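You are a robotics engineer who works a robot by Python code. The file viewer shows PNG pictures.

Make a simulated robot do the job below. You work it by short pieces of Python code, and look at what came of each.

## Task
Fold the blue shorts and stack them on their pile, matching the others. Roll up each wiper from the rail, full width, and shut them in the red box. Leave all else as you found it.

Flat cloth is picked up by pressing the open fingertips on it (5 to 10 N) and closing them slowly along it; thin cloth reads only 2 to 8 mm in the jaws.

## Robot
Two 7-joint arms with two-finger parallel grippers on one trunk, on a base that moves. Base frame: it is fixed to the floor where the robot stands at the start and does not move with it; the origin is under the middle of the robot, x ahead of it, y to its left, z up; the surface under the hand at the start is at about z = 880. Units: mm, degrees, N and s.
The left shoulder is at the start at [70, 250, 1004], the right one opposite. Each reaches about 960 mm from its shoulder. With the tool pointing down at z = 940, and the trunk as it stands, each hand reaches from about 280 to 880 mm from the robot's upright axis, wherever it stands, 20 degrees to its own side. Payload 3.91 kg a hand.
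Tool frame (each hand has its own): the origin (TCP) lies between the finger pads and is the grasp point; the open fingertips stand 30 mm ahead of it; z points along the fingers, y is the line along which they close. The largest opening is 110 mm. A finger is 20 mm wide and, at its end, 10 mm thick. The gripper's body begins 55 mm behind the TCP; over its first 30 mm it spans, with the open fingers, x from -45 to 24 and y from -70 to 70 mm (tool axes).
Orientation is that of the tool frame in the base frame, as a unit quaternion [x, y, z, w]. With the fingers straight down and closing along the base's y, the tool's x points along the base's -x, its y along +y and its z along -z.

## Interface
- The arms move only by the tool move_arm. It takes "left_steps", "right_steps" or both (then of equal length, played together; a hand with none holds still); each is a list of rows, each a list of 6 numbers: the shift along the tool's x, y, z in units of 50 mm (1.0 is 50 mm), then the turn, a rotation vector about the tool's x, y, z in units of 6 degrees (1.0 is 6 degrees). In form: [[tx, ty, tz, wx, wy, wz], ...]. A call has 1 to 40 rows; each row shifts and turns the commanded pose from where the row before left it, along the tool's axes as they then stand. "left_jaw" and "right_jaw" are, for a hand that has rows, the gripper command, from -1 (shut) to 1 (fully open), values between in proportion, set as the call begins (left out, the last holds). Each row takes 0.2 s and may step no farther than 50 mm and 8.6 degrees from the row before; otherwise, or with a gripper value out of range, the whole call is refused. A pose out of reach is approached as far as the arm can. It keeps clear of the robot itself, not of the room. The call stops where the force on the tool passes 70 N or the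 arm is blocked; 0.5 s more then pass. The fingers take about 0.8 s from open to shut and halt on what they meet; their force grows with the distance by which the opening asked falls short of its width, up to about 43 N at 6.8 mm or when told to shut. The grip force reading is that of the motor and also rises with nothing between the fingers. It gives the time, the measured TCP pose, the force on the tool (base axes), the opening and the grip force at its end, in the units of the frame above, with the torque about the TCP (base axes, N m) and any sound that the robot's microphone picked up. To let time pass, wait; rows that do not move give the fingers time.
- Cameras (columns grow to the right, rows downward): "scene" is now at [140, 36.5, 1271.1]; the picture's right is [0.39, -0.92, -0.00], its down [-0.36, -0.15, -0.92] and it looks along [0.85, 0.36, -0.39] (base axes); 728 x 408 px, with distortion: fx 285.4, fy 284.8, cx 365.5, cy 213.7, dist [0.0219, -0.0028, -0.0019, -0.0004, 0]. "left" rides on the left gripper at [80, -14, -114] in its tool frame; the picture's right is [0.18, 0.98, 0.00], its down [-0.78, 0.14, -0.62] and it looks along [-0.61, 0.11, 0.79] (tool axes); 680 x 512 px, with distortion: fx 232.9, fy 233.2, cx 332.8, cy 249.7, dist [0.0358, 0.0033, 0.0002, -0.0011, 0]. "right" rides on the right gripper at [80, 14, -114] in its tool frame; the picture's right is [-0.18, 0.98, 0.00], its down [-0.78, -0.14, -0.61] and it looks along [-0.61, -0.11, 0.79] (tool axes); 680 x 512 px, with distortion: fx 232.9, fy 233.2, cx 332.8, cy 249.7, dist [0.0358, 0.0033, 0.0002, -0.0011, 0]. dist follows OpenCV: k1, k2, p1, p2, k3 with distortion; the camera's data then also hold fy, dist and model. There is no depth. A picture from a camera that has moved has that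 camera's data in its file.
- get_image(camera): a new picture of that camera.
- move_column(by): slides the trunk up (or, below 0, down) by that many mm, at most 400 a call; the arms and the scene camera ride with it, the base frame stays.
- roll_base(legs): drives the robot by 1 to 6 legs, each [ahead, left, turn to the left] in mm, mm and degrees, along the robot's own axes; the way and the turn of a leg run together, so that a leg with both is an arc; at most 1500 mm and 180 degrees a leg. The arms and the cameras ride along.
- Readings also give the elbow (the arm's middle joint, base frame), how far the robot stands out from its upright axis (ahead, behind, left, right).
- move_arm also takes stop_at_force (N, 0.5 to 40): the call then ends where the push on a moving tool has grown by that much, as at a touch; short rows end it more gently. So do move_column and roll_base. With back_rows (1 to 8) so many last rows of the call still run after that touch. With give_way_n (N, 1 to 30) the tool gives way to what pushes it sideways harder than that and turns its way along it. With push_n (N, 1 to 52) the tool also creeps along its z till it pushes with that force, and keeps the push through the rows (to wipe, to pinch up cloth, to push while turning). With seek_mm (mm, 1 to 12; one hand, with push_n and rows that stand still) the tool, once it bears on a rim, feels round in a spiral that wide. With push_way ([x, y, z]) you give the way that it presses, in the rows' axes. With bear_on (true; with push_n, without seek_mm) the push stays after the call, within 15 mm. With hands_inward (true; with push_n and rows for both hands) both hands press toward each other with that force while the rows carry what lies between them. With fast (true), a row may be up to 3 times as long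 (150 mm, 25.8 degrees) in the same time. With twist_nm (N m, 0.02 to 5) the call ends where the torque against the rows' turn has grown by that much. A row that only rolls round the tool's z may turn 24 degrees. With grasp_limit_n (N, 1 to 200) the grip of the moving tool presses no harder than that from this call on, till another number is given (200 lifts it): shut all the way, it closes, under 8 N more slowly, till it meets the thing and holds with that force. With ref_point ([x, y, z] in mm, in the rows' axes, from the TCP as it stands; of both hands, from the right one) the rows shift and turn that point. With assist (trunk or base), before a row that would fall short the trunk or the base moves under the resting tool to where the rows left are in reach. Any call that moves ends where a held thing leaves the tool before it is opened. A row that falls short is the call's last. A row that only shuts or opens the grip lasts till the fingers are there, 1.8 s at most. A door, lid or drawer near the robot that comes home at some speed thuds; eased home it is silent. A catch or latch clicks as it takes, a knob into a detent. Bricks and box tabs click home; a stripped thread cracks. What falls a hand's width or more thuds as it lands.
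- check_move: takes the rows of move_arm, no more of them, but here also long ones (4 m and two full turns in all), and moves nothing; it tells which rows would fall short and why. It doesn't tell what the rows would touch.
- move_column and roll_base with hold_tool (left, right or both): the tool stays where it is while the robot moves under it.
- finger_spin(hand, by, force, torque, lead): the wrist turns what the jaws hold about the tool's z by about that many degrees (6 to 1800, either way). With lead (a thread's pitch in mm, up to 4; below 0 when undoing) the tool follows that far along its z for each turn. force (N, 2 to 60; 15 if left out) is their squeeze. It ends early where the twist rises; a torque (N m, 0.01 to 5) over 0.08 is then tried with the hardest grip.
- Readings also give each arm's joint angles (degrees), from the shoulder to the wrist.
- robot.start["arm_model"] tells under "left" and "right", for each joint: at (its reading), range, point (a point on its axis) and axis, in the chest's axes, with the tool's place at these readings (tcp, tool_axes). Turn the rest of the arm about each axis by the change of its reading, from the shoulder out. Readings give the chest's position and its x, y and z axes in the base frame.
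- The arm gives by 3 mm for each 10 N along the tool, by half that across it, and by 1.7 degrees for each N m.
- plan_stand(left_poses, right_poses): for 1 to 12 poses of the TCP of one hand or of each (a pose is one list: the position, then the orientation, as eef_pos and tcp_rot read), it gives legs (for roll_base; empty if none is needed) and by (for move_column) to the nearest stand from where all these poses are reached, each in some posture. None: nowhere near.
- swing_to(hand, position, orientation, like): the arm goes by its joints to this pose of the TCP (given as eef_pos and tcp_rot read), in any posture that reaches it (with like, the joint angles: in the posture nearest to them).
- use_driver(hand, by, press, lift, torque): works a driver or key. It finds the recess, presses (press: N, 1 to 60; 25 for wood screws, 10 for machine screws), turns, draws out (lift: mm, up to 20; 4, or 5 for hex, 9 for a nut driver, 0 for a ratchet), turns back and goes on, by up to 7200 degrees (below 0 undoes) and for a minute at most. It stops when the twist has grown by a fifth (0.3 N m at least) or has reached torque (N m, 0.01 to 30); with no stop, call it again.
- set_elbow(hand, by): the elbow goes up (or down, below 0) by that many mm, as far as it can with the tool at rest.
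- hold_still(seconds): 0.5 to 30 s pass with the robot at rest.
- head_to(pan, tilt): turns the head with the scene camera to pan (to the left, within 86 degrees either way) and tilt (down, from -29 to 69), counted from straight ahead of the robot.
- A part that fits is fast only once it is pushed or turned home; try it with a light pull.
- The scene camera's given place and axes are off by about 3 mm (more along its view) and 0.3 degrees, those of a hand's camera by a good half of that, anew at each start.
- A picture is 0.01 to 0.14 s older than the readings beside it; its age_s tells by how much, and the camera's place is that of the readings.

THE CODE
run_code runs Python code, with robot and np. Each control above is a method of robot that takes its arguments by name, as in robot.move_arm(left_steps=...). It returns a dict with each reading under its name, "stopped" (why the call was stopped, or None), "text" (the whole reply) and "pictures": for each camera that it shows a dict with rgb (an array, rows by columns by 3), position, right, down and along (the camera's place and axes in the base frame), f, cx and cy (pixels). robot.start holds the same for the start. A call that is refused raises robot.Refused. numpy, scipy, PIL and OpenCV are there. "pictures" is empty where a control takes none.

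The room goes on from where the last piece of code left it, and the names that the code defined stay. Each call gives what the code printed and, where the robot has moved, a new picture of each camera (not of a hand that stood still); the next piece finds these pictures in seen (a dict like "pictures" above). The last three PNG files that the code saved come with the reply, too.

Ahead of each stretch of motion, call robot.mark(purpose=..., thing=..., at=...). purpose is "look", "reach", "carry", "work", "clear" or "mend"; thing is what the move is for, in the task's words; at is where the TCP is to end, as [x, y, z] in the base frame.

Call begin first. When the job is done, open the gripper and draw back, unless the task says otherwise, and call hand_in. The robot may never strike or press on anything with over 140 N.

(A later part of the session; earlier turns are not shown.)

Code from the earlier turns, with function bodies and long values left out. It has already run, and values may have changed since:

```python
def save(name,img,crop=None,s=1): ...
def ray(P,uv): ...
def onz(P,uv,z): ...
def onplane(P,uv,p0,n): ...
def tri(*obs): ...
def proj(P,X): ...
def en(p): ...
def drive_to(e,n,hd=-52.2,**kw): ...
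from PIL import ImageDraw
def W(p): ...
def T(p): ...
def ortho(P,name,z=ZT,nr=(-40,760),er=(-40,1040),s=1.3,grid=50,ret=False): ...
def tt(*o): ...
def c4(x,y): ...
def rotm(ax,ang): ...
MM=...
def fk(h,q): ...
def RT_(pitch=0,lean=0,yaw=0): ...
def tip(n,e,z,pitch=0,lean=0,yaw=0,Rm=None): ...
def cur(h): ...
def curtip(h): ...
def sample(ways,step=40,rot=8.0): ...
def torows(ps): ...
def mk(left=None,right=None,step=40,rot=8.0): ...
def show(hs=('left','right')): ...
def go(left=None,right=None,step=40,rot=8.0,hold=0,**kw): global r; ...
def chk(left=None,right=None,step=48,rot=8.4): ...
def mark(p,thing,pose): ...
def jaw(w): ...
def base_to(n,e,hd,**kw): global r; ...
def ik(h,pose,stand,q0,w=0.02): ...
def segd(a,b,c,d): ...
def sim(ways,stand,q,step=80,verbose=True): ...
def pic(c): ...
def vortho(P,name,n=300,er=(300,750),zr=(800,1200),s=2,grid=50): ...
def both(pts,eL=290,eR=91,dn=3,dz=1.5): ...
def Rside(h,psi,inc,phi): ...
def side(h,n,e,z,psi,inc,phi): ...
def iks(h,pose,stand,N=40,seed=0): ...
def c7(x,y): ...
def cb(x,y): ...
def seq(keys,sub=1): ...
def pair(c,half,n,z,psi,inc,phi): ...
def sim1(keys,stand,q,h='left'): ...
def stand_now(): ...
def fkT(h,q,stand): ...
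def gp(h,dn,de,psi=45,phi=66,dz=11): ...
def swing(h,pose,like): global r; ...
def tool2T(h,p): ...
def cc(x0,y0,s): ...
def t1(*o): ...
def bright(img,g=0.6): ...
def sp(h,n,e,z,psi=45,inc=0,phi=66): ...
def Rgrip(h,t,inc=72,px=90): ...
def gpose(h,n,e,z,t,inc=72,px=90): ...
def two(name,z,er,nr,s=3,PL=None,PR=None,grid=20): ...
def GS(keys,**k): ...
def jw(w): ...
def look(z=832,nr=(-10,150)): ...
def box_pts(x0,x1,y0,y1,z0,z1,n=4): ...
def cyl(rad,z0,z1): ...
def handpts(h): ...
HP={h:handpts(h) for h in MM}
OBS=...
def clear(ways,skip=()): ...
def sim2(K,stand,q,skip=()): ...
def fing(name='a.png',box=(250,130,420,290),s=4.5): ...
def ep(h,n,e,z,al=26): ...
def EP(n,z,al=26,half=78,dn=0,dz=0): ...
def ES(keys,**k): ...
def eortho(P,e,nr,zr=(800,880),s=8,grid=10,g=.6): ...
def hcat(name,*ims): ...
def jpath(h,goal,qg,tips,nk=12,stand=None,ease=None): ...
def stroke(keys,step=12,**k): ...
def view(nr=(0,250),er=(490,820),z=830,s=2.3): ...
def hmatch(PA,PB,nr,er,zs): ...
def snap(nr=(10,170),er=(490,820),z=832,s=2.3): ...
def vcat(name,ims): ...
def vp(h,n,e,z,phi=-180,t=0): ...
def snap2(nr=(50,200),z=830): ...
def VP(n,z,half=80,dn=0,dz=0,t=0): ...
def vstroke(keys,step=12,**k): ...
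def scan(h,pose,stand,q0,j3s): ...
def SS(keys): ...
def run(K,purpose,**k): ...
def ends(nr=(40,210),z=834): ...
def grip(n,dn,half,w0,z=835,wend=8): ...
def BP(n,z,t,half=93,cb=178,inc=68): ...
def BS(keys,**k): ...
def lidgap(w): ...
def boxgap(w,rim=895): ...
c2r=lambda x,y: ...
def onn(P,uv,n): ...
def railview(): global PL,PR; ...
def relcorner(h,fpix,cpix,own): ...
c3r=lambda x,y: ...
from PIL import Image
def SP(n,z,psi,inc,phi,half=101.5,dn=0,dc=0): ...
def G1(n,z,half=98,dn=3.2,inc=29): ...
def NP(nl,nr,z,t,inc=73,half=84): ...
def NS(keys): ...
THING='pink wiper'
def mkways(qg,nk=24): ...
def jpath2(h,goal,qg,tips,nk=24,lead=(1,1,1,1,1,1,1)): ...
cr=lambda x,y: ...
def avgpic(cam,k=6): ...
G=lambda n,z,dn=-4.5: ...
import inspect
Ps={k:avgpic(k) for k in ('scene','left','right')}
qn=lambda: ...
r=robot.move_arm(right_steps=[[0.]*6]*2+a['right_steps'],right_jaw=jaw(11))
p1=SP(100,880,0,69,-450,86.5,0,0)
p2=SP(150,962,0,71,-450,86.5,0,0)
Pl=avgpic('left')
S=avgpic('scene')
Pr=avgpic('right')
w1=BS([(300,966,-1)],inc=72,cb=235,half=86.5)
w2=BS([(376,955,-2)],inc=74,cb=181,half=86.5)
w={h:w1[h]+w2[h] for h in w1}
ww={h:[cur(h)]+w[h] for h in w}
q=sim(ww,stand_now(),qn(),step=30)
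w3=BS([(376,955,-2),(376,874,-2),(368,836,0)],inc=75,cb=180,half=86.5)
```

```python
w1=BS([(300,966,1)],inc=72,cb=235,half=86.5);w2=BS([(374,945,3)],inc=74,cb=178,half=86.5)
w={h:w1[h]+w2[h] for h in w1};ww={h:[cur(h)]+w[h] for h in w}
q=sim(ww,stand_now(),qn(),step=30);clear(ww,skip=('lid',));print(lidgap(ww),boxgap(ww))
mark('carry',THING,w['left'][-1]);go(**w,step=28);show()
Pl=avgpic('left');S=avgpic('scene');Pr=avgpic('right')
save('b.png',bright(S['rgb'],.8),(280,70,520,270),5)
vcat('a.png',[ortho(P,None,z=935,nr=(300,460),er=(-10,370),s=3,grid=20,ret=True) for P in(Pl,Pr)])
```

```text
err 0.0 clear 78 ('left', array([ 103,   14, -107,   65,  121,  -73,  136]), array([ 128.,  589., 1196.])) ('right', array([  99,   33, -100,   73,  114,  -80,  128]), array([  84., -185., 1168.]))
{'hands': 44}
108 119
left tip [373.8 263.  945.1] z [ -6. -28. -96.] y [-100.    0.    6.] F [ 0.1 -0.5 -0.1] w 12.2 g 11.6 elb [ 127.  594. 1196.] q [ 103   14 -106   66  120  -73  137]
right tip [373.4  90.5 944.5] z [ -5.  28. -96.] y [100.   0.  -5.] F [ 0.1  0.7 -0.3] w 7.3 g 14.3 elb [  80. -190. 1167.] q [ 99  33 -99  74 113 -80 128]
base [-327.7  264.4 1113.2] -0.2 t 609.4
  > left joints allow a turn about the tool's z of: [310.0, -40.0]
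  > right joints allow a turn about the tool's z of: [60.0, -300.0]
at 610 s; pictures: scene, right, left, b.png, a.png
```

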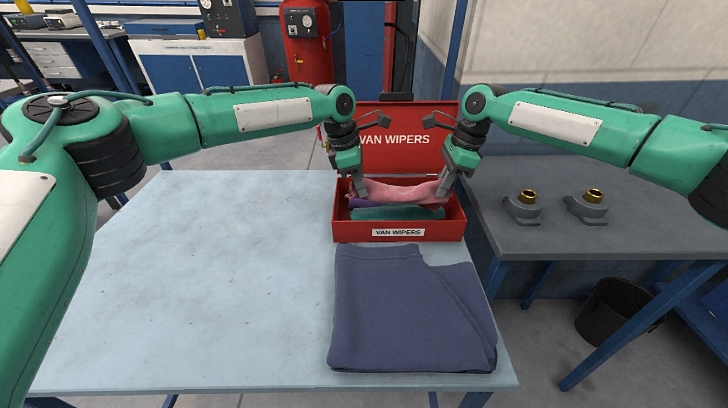

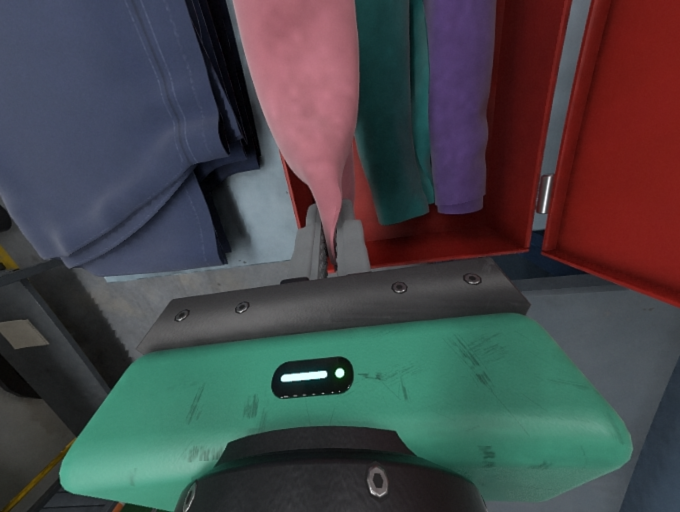

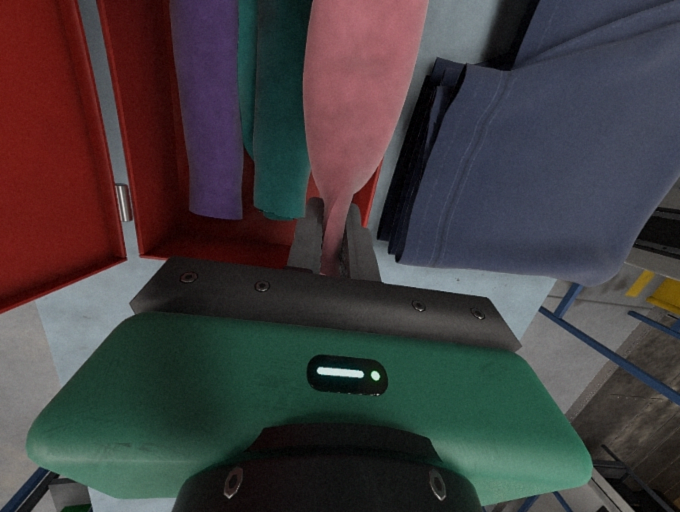

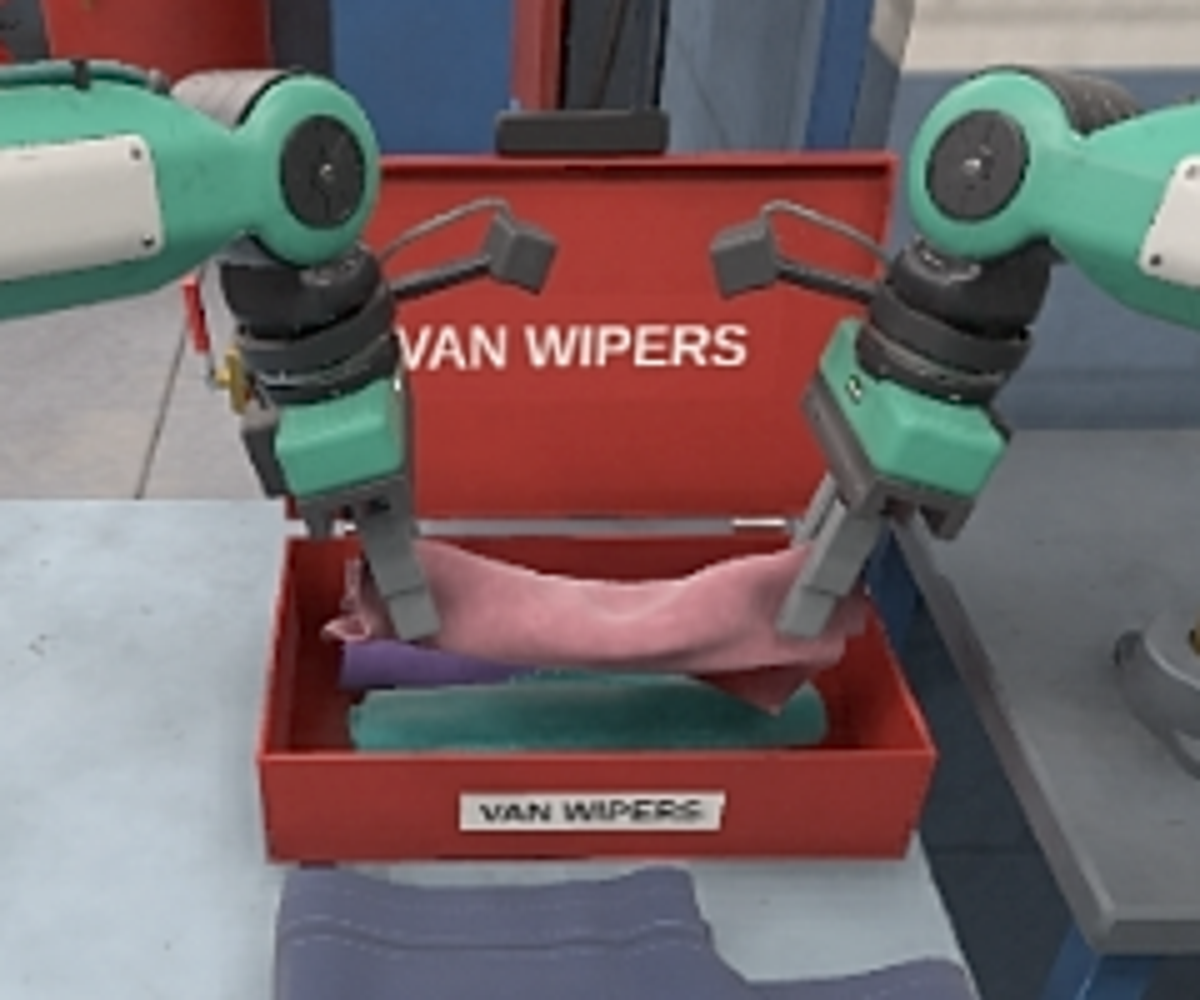

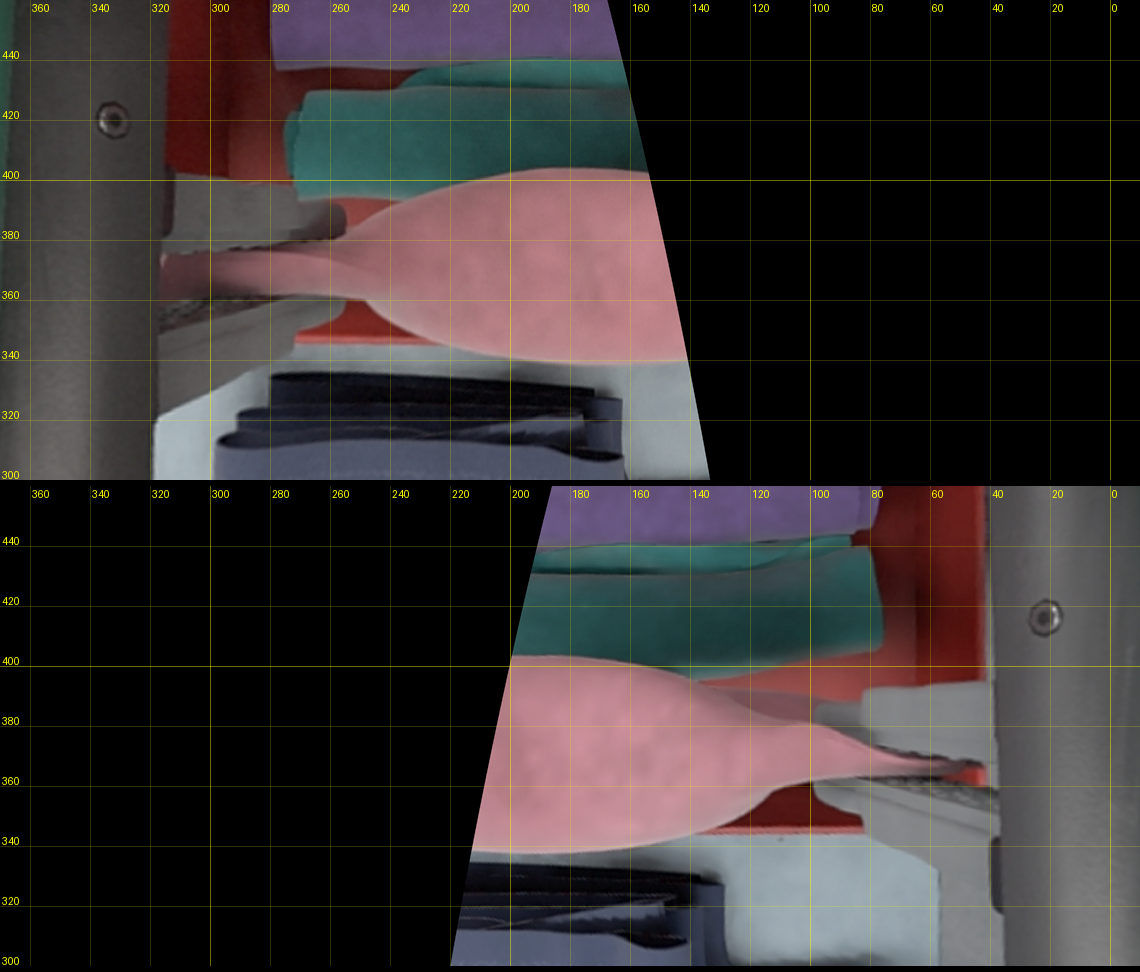

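```python
kw=dict(inc=75,cb=178,half=86.5)
w=BS([(380,900,3),(377,866,4),(368,846,5),(365,836,6)],**kw);ww={h:[cur(h)]+w[h] for h in w}
q=sim(ww,stand_now(),qn(),step=30);clear(ww,skip=('lid','box'));print(lidgap(ww),boxgap(ww))
assert boxgap(ww)>=9
mark('carry',THING,w['left'][-1]);go(**w,step=14,stop_at_force=8);show()
Pl=avgpic('left');S=avgpic('scene');Pr=avgpic('right')
hcat('b.png',*[Image.fromarray(bright(P['rgb'],.65)).crop((150,0,520,340)).resize((925,850),Image.BICUBIC) for P in(Pl,Pr)])
vcat('a.png',[ortho(P,None,z=840,nr=(300,460),er=(-10,370),s=3,grid=20,ret=True) for P in(Pl,Pr)])
```

```text
err 0.0 clear 75 ('left', array([  94,   13, -109,   64,  117,  -68,  135]), array([ 139.,  581., 1137.])) ('right', array([  91,   32, -102,   72,  110,  -75,  126]), array([  93., -181., 1116.]))
{'pile': (47, 'left', 8, 9), 'hands': 34}
88 9
left tip [365.9 265.4 836.3] z [ -9. -26. -96.] y [-100.   -0.    9.] F [ 0.4 -0.8  0.1] w 12.2 g 11.0 elb [ 136.  586. 1142.] q [  95   13 -110   66  117  -67  136]
right tip [366.   91.2 839.3] z [-10.  26. -96.] y [ 99.  -0. -10.] F [1.  0.1 6.6] w 7.3 g 13.9 elb [  89. -181. 1122.] q [  92   32 -103   72  111  -74  127]
base [-327.7  264.4 1112.2] -0.2 t 614.5
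  > left joints allow a turn about the tool's z of: [310.0, -40.0]
  > right joints allow a turn about the tool's z of: [50.0, -300.0]
at 614 s; pictures: scene, right, left, b.png, a.png
```

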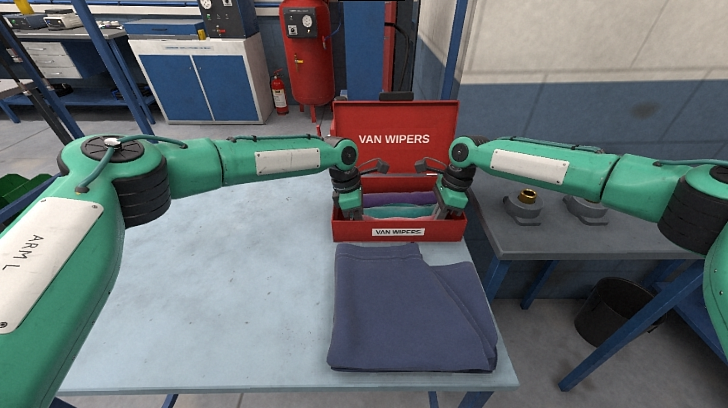

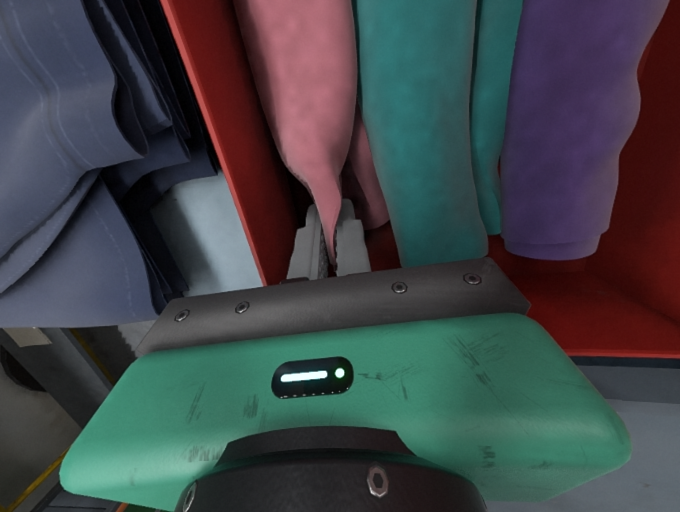

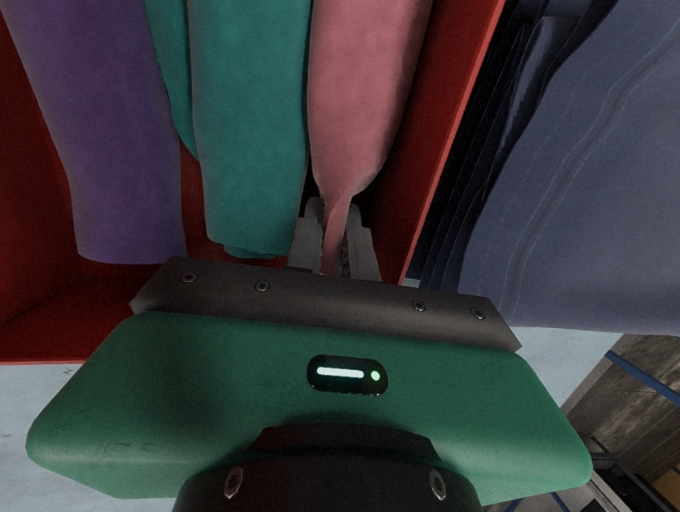

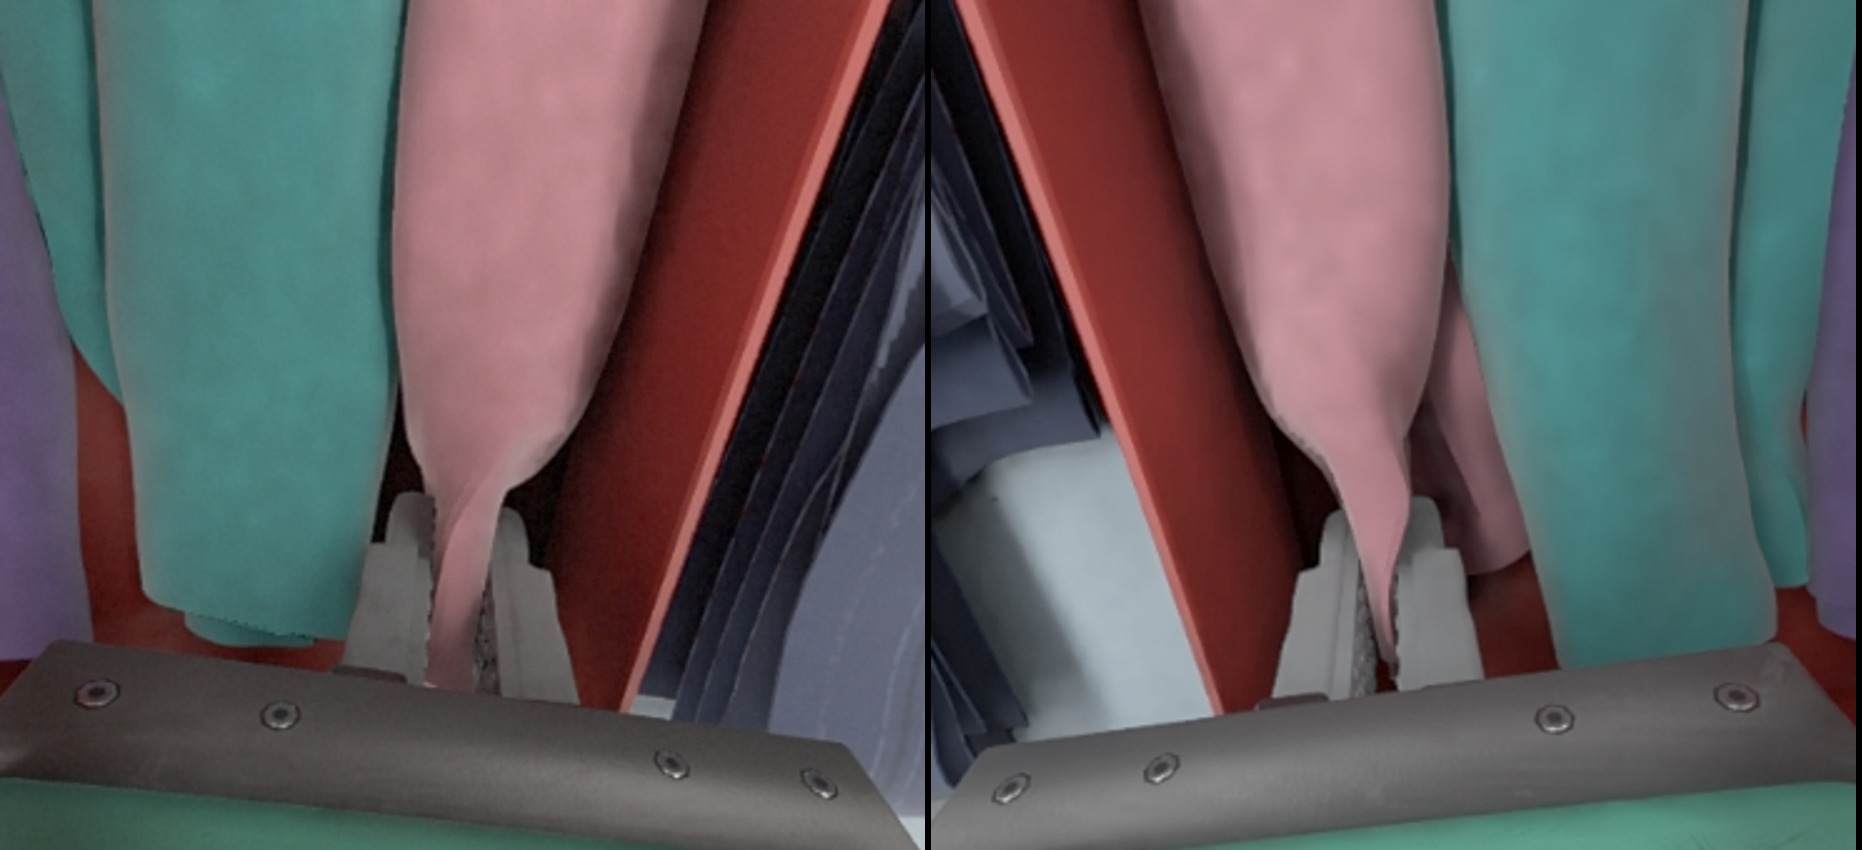

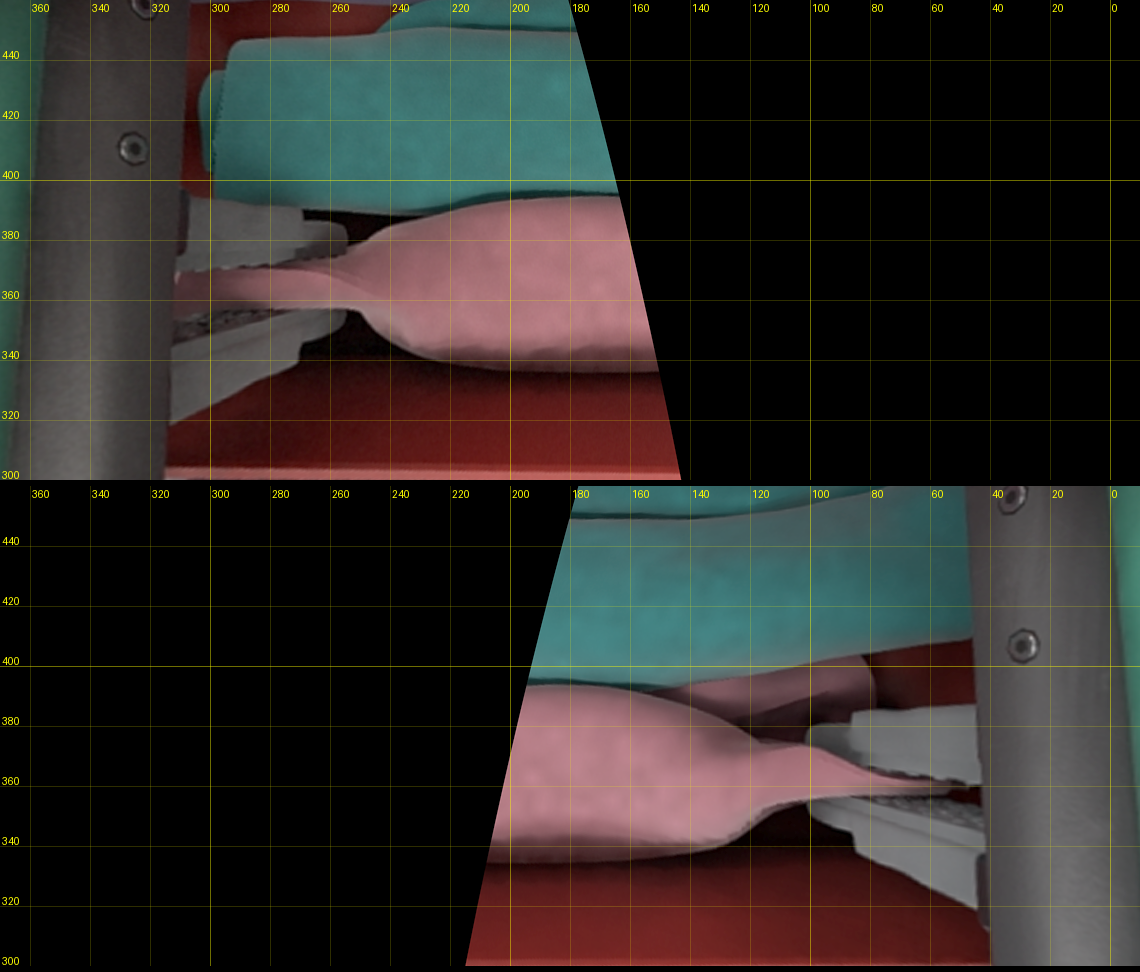

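```python
w=BS([(367,842,6)],**kw)
mark('clear',THING,w['left'][-1]);go(**w,hold=2,**jw(31));show()
Pl=avgpic('left');S=avgpic('scene');Pr=avgpic('right')
hcat('b.png',*[Image.fromarray(bright(P['rgb'],.65)).crop((150,0,520,340)).resize((925,850),Image.BICUBIC) for P in(Pl,Pr)])
```

```text
left tip [367.1 264.  841.3] z [-10. -26. -96.] y [-99.   0.  11.] F [ 0.   0.  -0.1] w 31.1 g 0.1 elb [ 136.  584. 1142.] q [  95   13 -110   65  118  -68  136]
right tip [366.4  91.7 838.4] z [-11.  25. -96.] y [ 99.  -0. -11.] F [ 0.  -0.1 -0.3] w 31.3 g 0.0 elb [  91. -179. 1122.] q [  92   32 -103   72  111  -75  127]
base [-327.7  264.4 1112. ] -0.2 t 615.3
  > left_mean force: [0.15, -0.02, -0.22]
  > right_mean force: [-0.17, -0.14, -0.1]
  > left joints allow a turn about the tool's z of: [310.0, -40.0]
  > right joints allow a turn about the tool's z of: [50.0, -300.0]
at 615 s; pictures: scene, right, left, b.png
```

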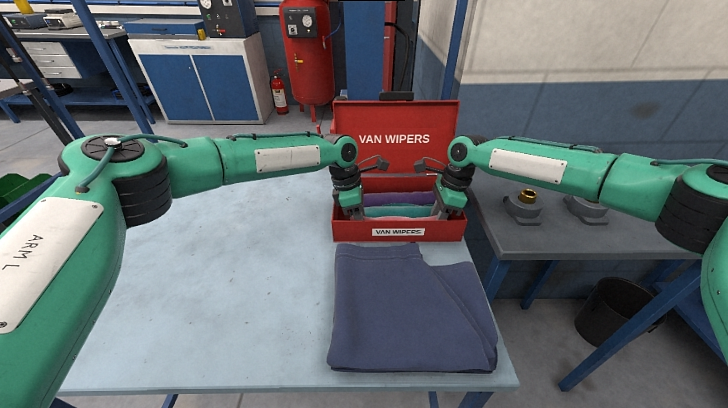

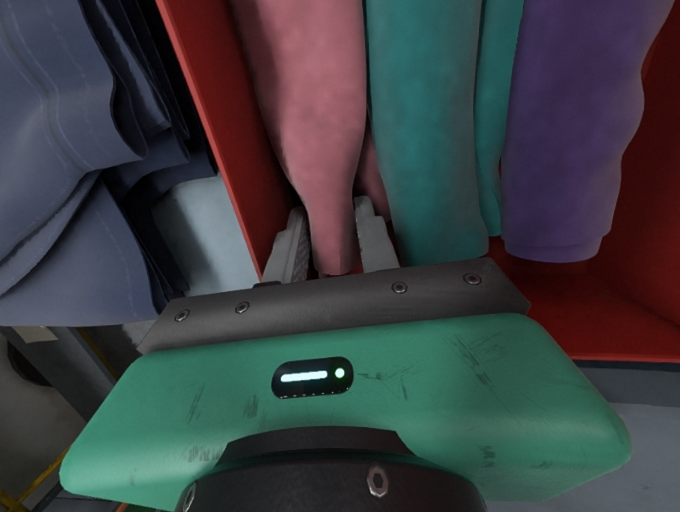

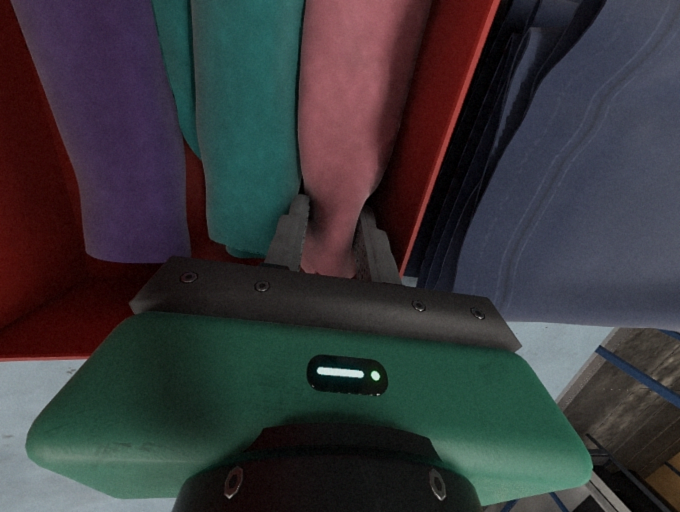

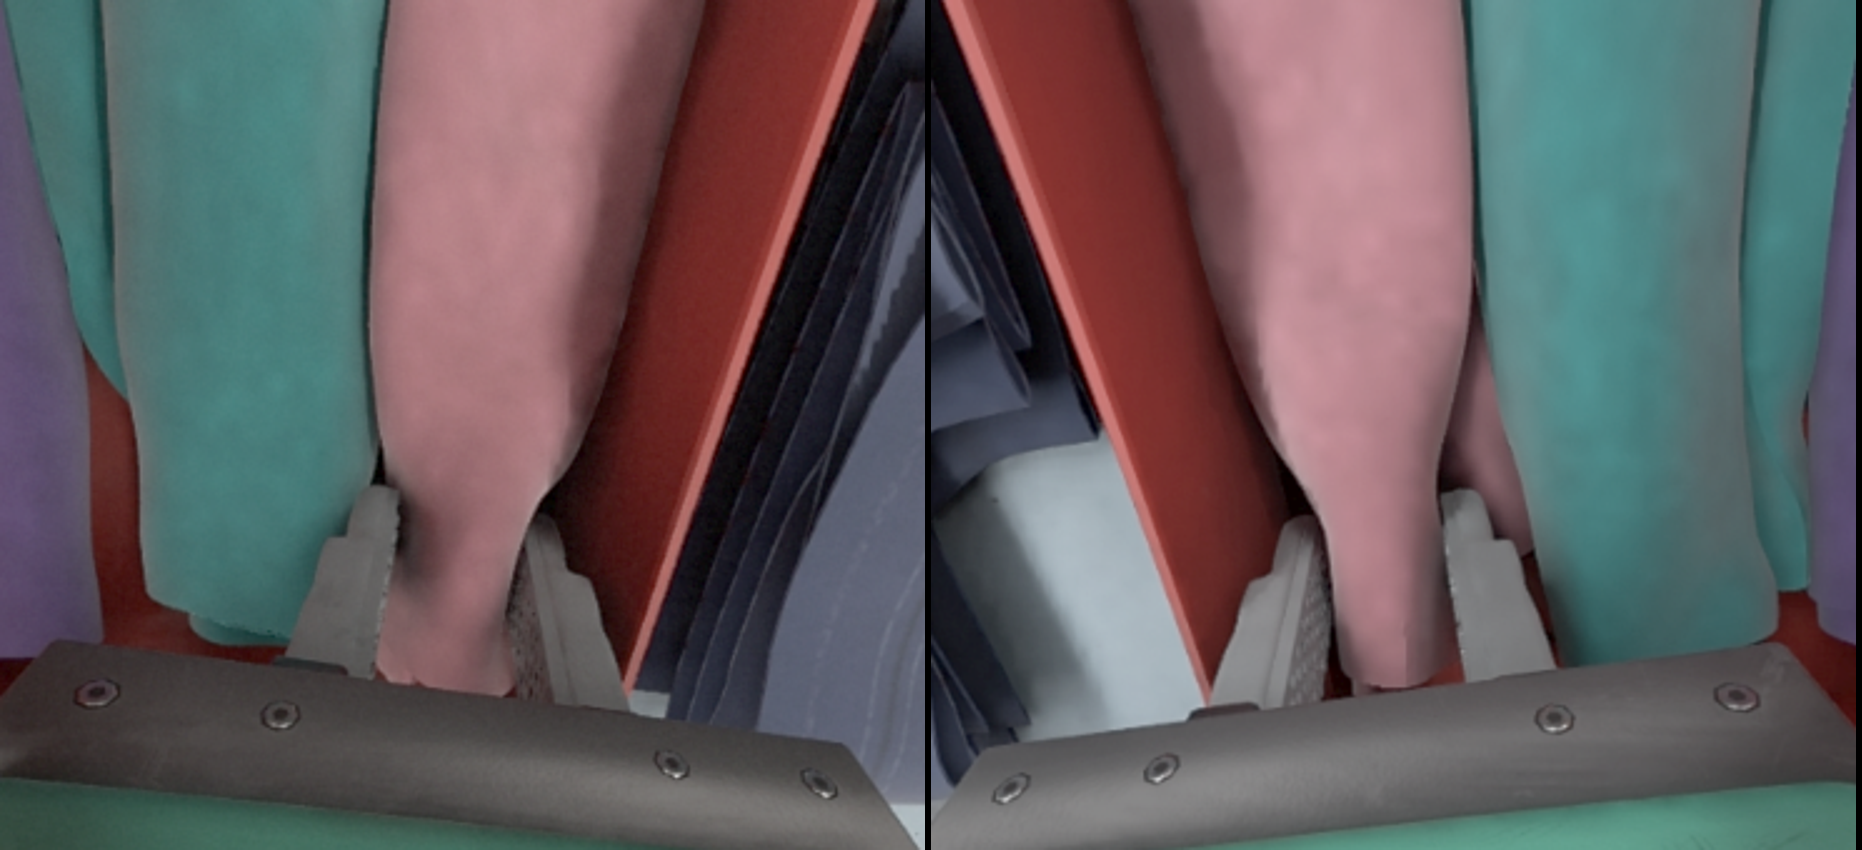

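```python
w=BS([(370,856,6),(373,885,5),(374,935,3)],**kw);ww={h:[cur(h)]+w[h] for h in w}
mark('clear',THING,w['left'][-1]);go(**w,step=16,**jw(37));show()
Pl=avgpic('left');S=avgpic('scene');Pr=avgpic('right')
hcat('b.png',*[Image.fromarray(bright(P['rgb'],.65)).crop((150,0,520,340)).resize((925,850),Image.BICUBIC) for P in(Pl,Pr)])
vcat('a.png',[ortho(P,None,z=840,nr=(310,550),er=(-10,370),s=2.6,grid=20,ret=True) for P in(Pl,Pr)])
save('c.png',bright(S['rgb'],.7),(320,75,480,165),8)
```

```text
left tip [373.8 264.7 934.5] z [ -6. -25. -97.] y [-100.   -0.    6.] F [ 0.2 -0.3 -0.2] w 37.0 g 0.1 elb [ 128.  588. 1196.] q [ 103   14 -108   66  120  -73  138]
right tip [373.5  91.6 935.7] z [ -5.  26. -96.] y [100.  -0.  -6.] F [ 0.2 -0.3 -0.1] w 37.3 g 0.1 elb [  83. -187. 1167.] q [  99   33 -100   74  113  -80  128]
base [-327.7  264.4 1113.9] -0.2 t 617.2
  > left joints allow a turn about the tool's z of: [310.0, -40.0]
  > right joints allow a turn about the tool's z of: [60.0, -300.0]
at 617 s; pictures: scene, right, left, b.png, a.png, c.png
```

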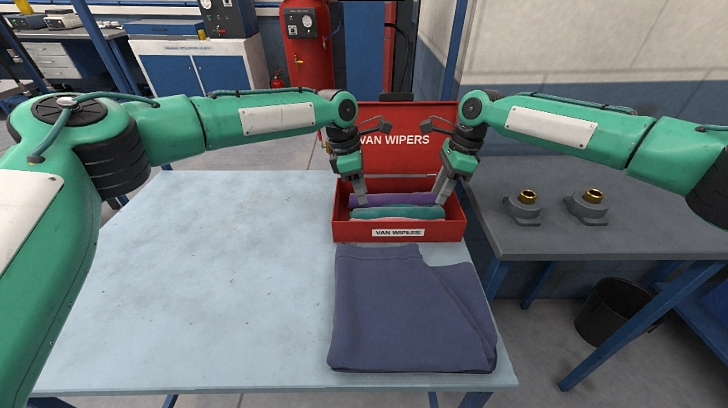

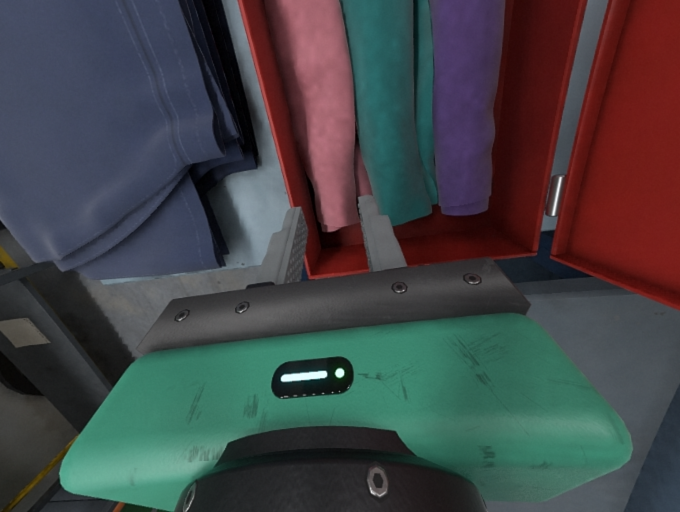

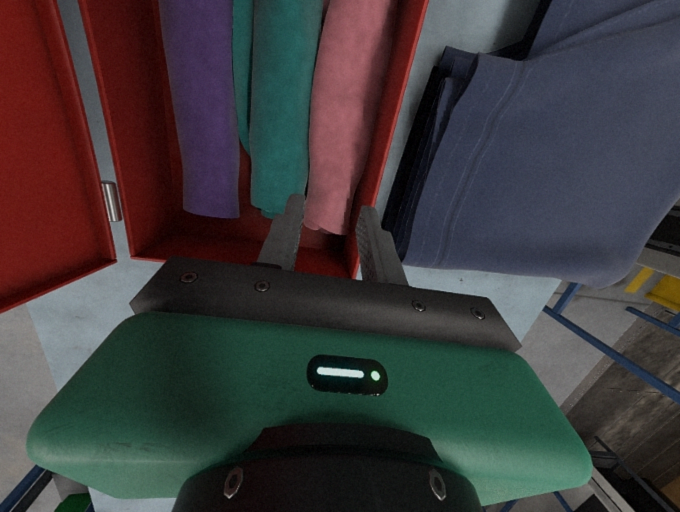

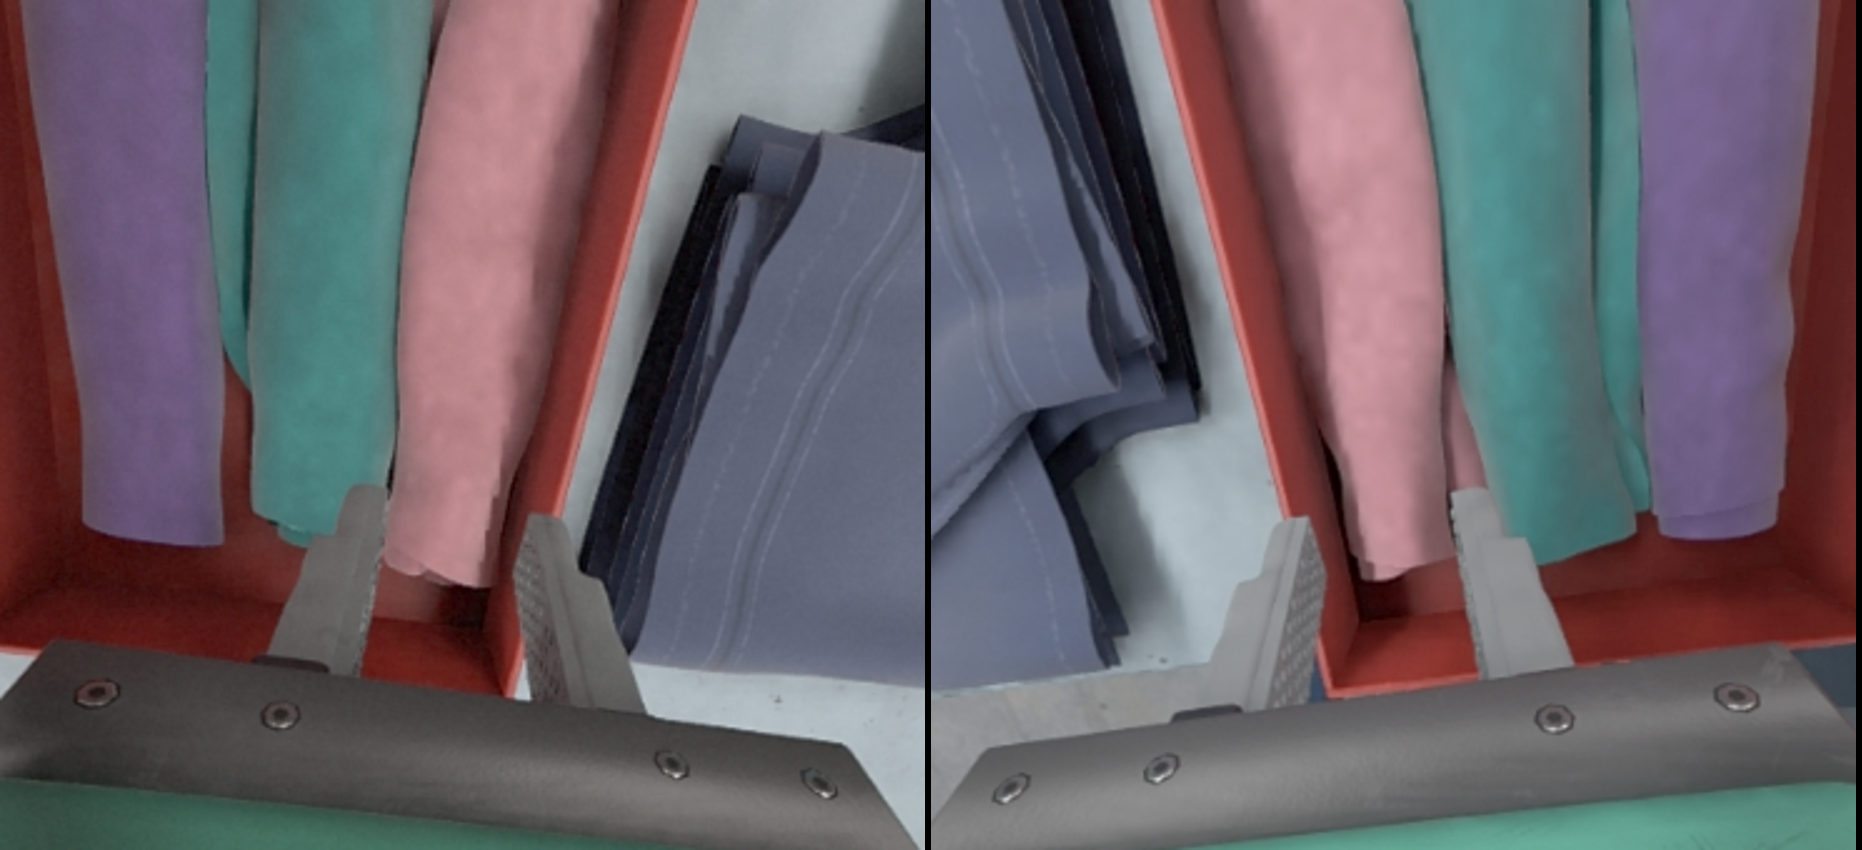

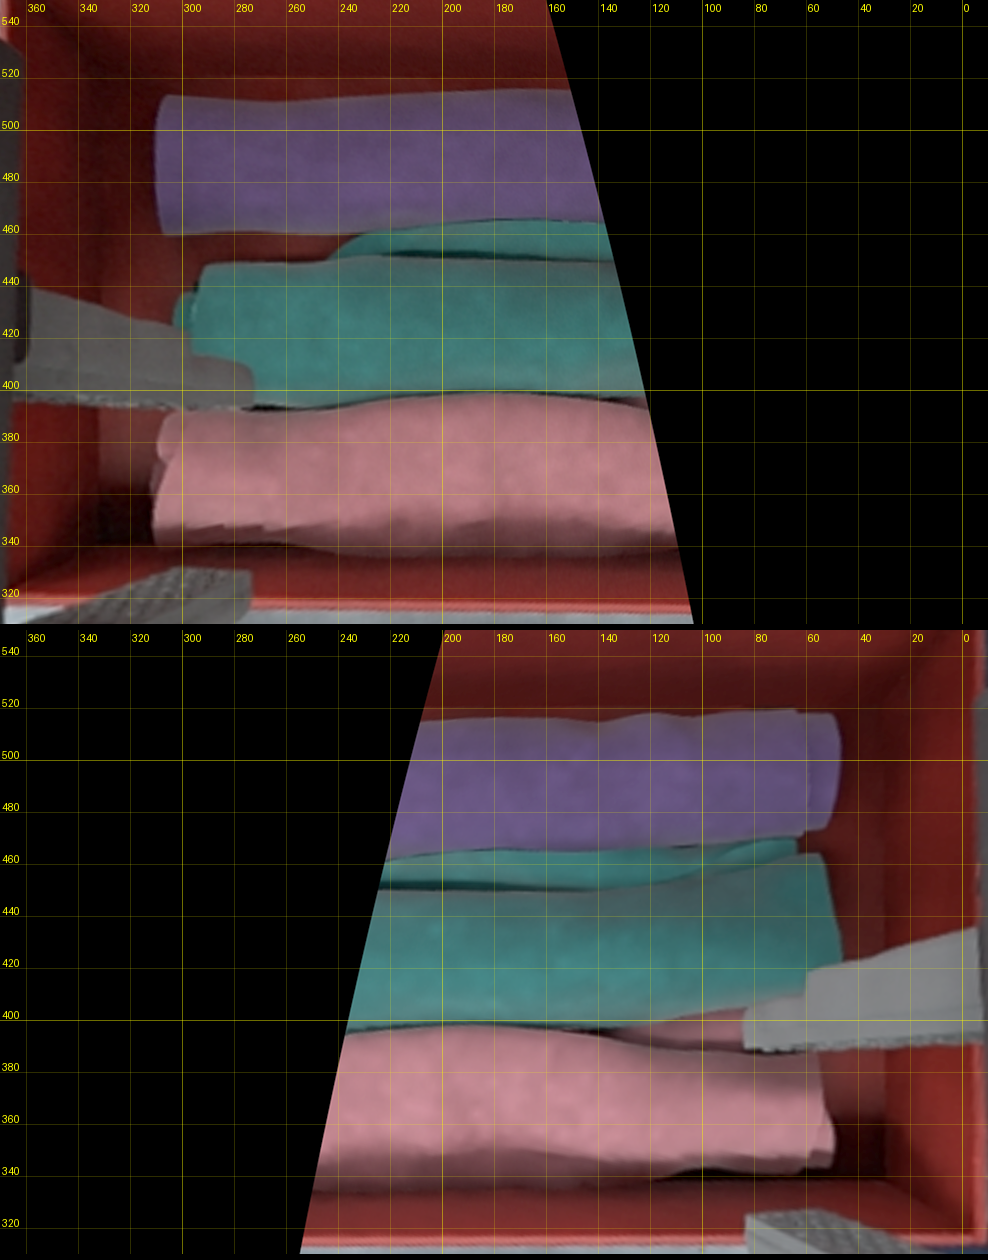

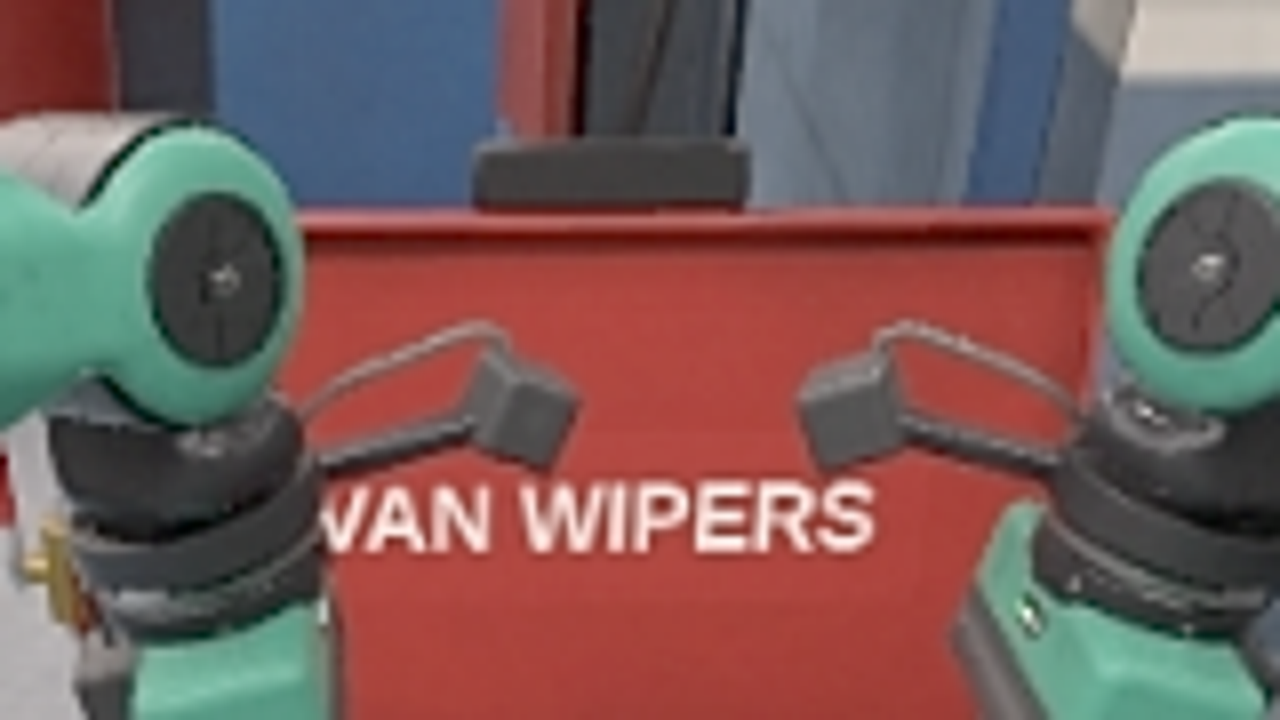

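```python
def gcrop(P,box,s,g=.7,step=10):
    im=Image.fromarray(bright(P['rgb'],g)).crop(box).resize(((box[2]-box[0])*s,(box[3]-box[1])*s),Image.BICUBIC);d=ImageDraw.Draw(im,'RGBA')
    for u in range((box[0]//step+1)*step,box[2],step): x=(u-box[0]+.5)*s;d.line([(x,0),(x,im.height)],fill=(255,255,0,60));d.text((x+2,2),str(u),fill=(255,255,0,255))
    for v in range((box[1]//step+1)*step,box[3],step): y=(v-box[1]+.5)*s;d.line([(0,y),(im.width,y)],fill=(255,255,0,60));d.text((2,y+2),str(v),fill=(255,255,0,255))
    return im
S=avgpic('scene',12)
vcat('a.png',[gcrop(Ps['scene'],(520,75,670,110),10),gcrop(S,(325,82,475,117),10)])
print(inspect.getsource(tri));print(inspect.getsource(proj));print(OBS)
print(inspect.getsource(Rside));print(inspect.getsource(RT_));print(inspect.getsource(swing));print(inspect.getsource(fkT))
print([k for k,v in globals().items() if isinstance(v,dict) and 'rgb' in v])
```

```text
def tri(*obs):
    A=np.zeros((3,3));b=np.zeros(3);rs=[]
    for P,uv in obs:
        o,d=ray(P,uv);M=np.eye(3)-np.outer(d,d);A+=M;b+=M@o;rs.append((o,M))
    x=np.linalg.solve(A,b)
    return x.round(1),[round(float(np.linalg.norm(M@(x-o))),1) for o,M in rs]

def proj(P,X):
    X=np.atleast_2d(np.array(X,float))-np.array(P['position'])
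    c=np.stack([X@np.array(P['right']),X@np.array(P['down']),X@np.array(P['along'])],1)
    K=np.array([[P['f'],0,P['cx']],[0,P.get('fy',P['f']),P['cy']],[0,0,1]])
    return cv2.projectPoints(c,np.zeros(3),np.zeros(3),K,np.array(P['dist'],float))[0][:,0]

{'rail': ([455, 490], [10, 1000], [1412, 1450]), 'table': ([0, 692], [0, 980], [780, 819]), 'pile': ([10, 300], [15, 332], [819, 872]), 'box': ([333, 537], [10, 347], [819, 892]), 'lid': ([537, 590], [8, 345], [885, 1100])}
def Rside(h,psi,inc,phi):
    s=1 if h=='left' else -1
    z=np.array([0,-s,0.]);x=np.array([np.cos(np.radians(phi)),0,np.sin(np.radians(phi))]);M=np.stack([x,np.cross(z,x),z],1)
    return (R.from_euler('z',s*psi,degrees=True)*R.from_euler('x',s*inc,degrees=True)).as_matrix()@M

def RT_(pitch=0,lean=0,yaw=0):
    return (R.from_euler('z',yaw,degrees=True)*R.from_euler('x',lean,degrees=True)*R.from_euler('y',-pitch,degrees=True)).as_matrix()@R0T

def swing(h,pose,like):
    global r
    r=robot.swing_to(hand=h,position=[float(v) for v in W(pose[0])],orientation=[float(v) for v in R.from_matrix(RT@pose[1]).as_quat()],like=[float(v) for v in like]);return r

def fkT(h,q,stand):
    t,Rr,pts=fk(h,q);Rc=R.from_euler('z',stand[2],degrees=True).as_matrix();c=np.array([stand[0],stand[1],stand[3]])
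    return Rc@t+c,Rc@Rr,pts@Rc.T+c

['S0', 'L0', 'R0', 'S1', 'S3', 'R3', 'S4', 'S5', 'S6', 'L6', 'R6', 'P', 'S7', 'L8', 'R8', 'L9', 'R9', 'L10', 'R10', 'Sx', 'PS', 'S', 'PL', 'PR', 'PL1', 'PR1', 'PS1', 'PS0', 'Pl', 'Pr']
at 617 s; pictures: a.png
```

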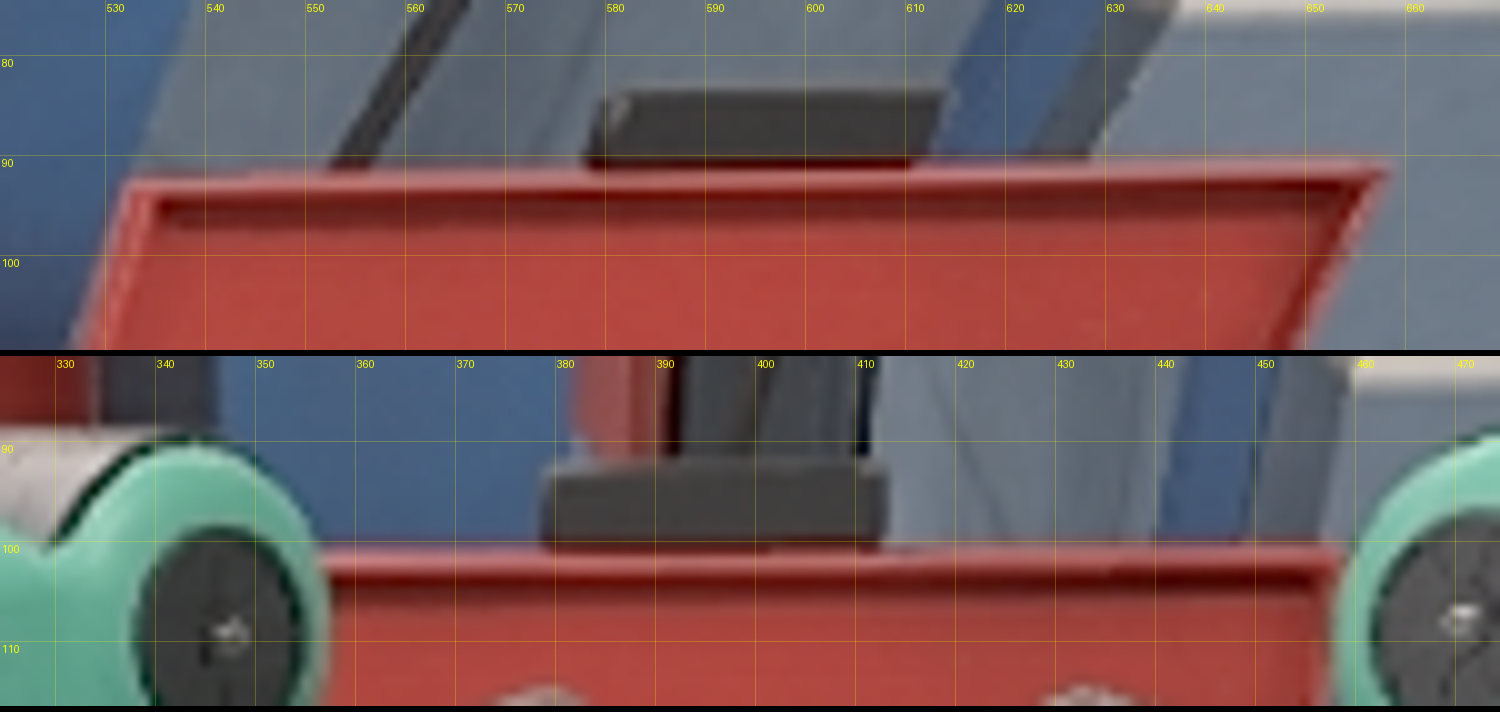

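```python
A=Ps['scene']
print('tab top right',t1((A,(614.5,83.2)),(S,(413.0,91.8))))
print('tab top left front',t1((A,(581.8,83.8)),(S,(378.8,92.4))))
print('tab bot right',t1((A,(611.8,90.3)),(S,(412.8,100.3))))
print('lid top right',t1((A,(658.3,91.5)),(S,(459.5,101.8))))
hcat('a.png',gcrop(Pl,(70,150,170,280),7),gcrop(Pr,(510,140,610,270),7))
vcat('b.png',[gcrop(A,(500,150,690,235),7),gcrop(S,(315,165,505,250),7)])
print(T(S['position']),T(Pl['position']),T(Pr['position']))
```

```text
tab top right (array([ 580.7,  137.5, 1117.1]), [0.1, 0.1])
tab top left front (array([ 577.4,  225.9, 1117.3]), [0.2, 0.2])
tab bot right (array([ 577.8,  136.4, 1098.2]), [1.4, 1.4])
lid top right (array([ 572.7,   15. , 1095.2]), [1.3, 1.3])
[-186.7  264.  1354.9] [ 398.2  223.7 1092.4] [ 396.4  130.6 1093.5]
at 617 s; pictures: a.png, b.png
```

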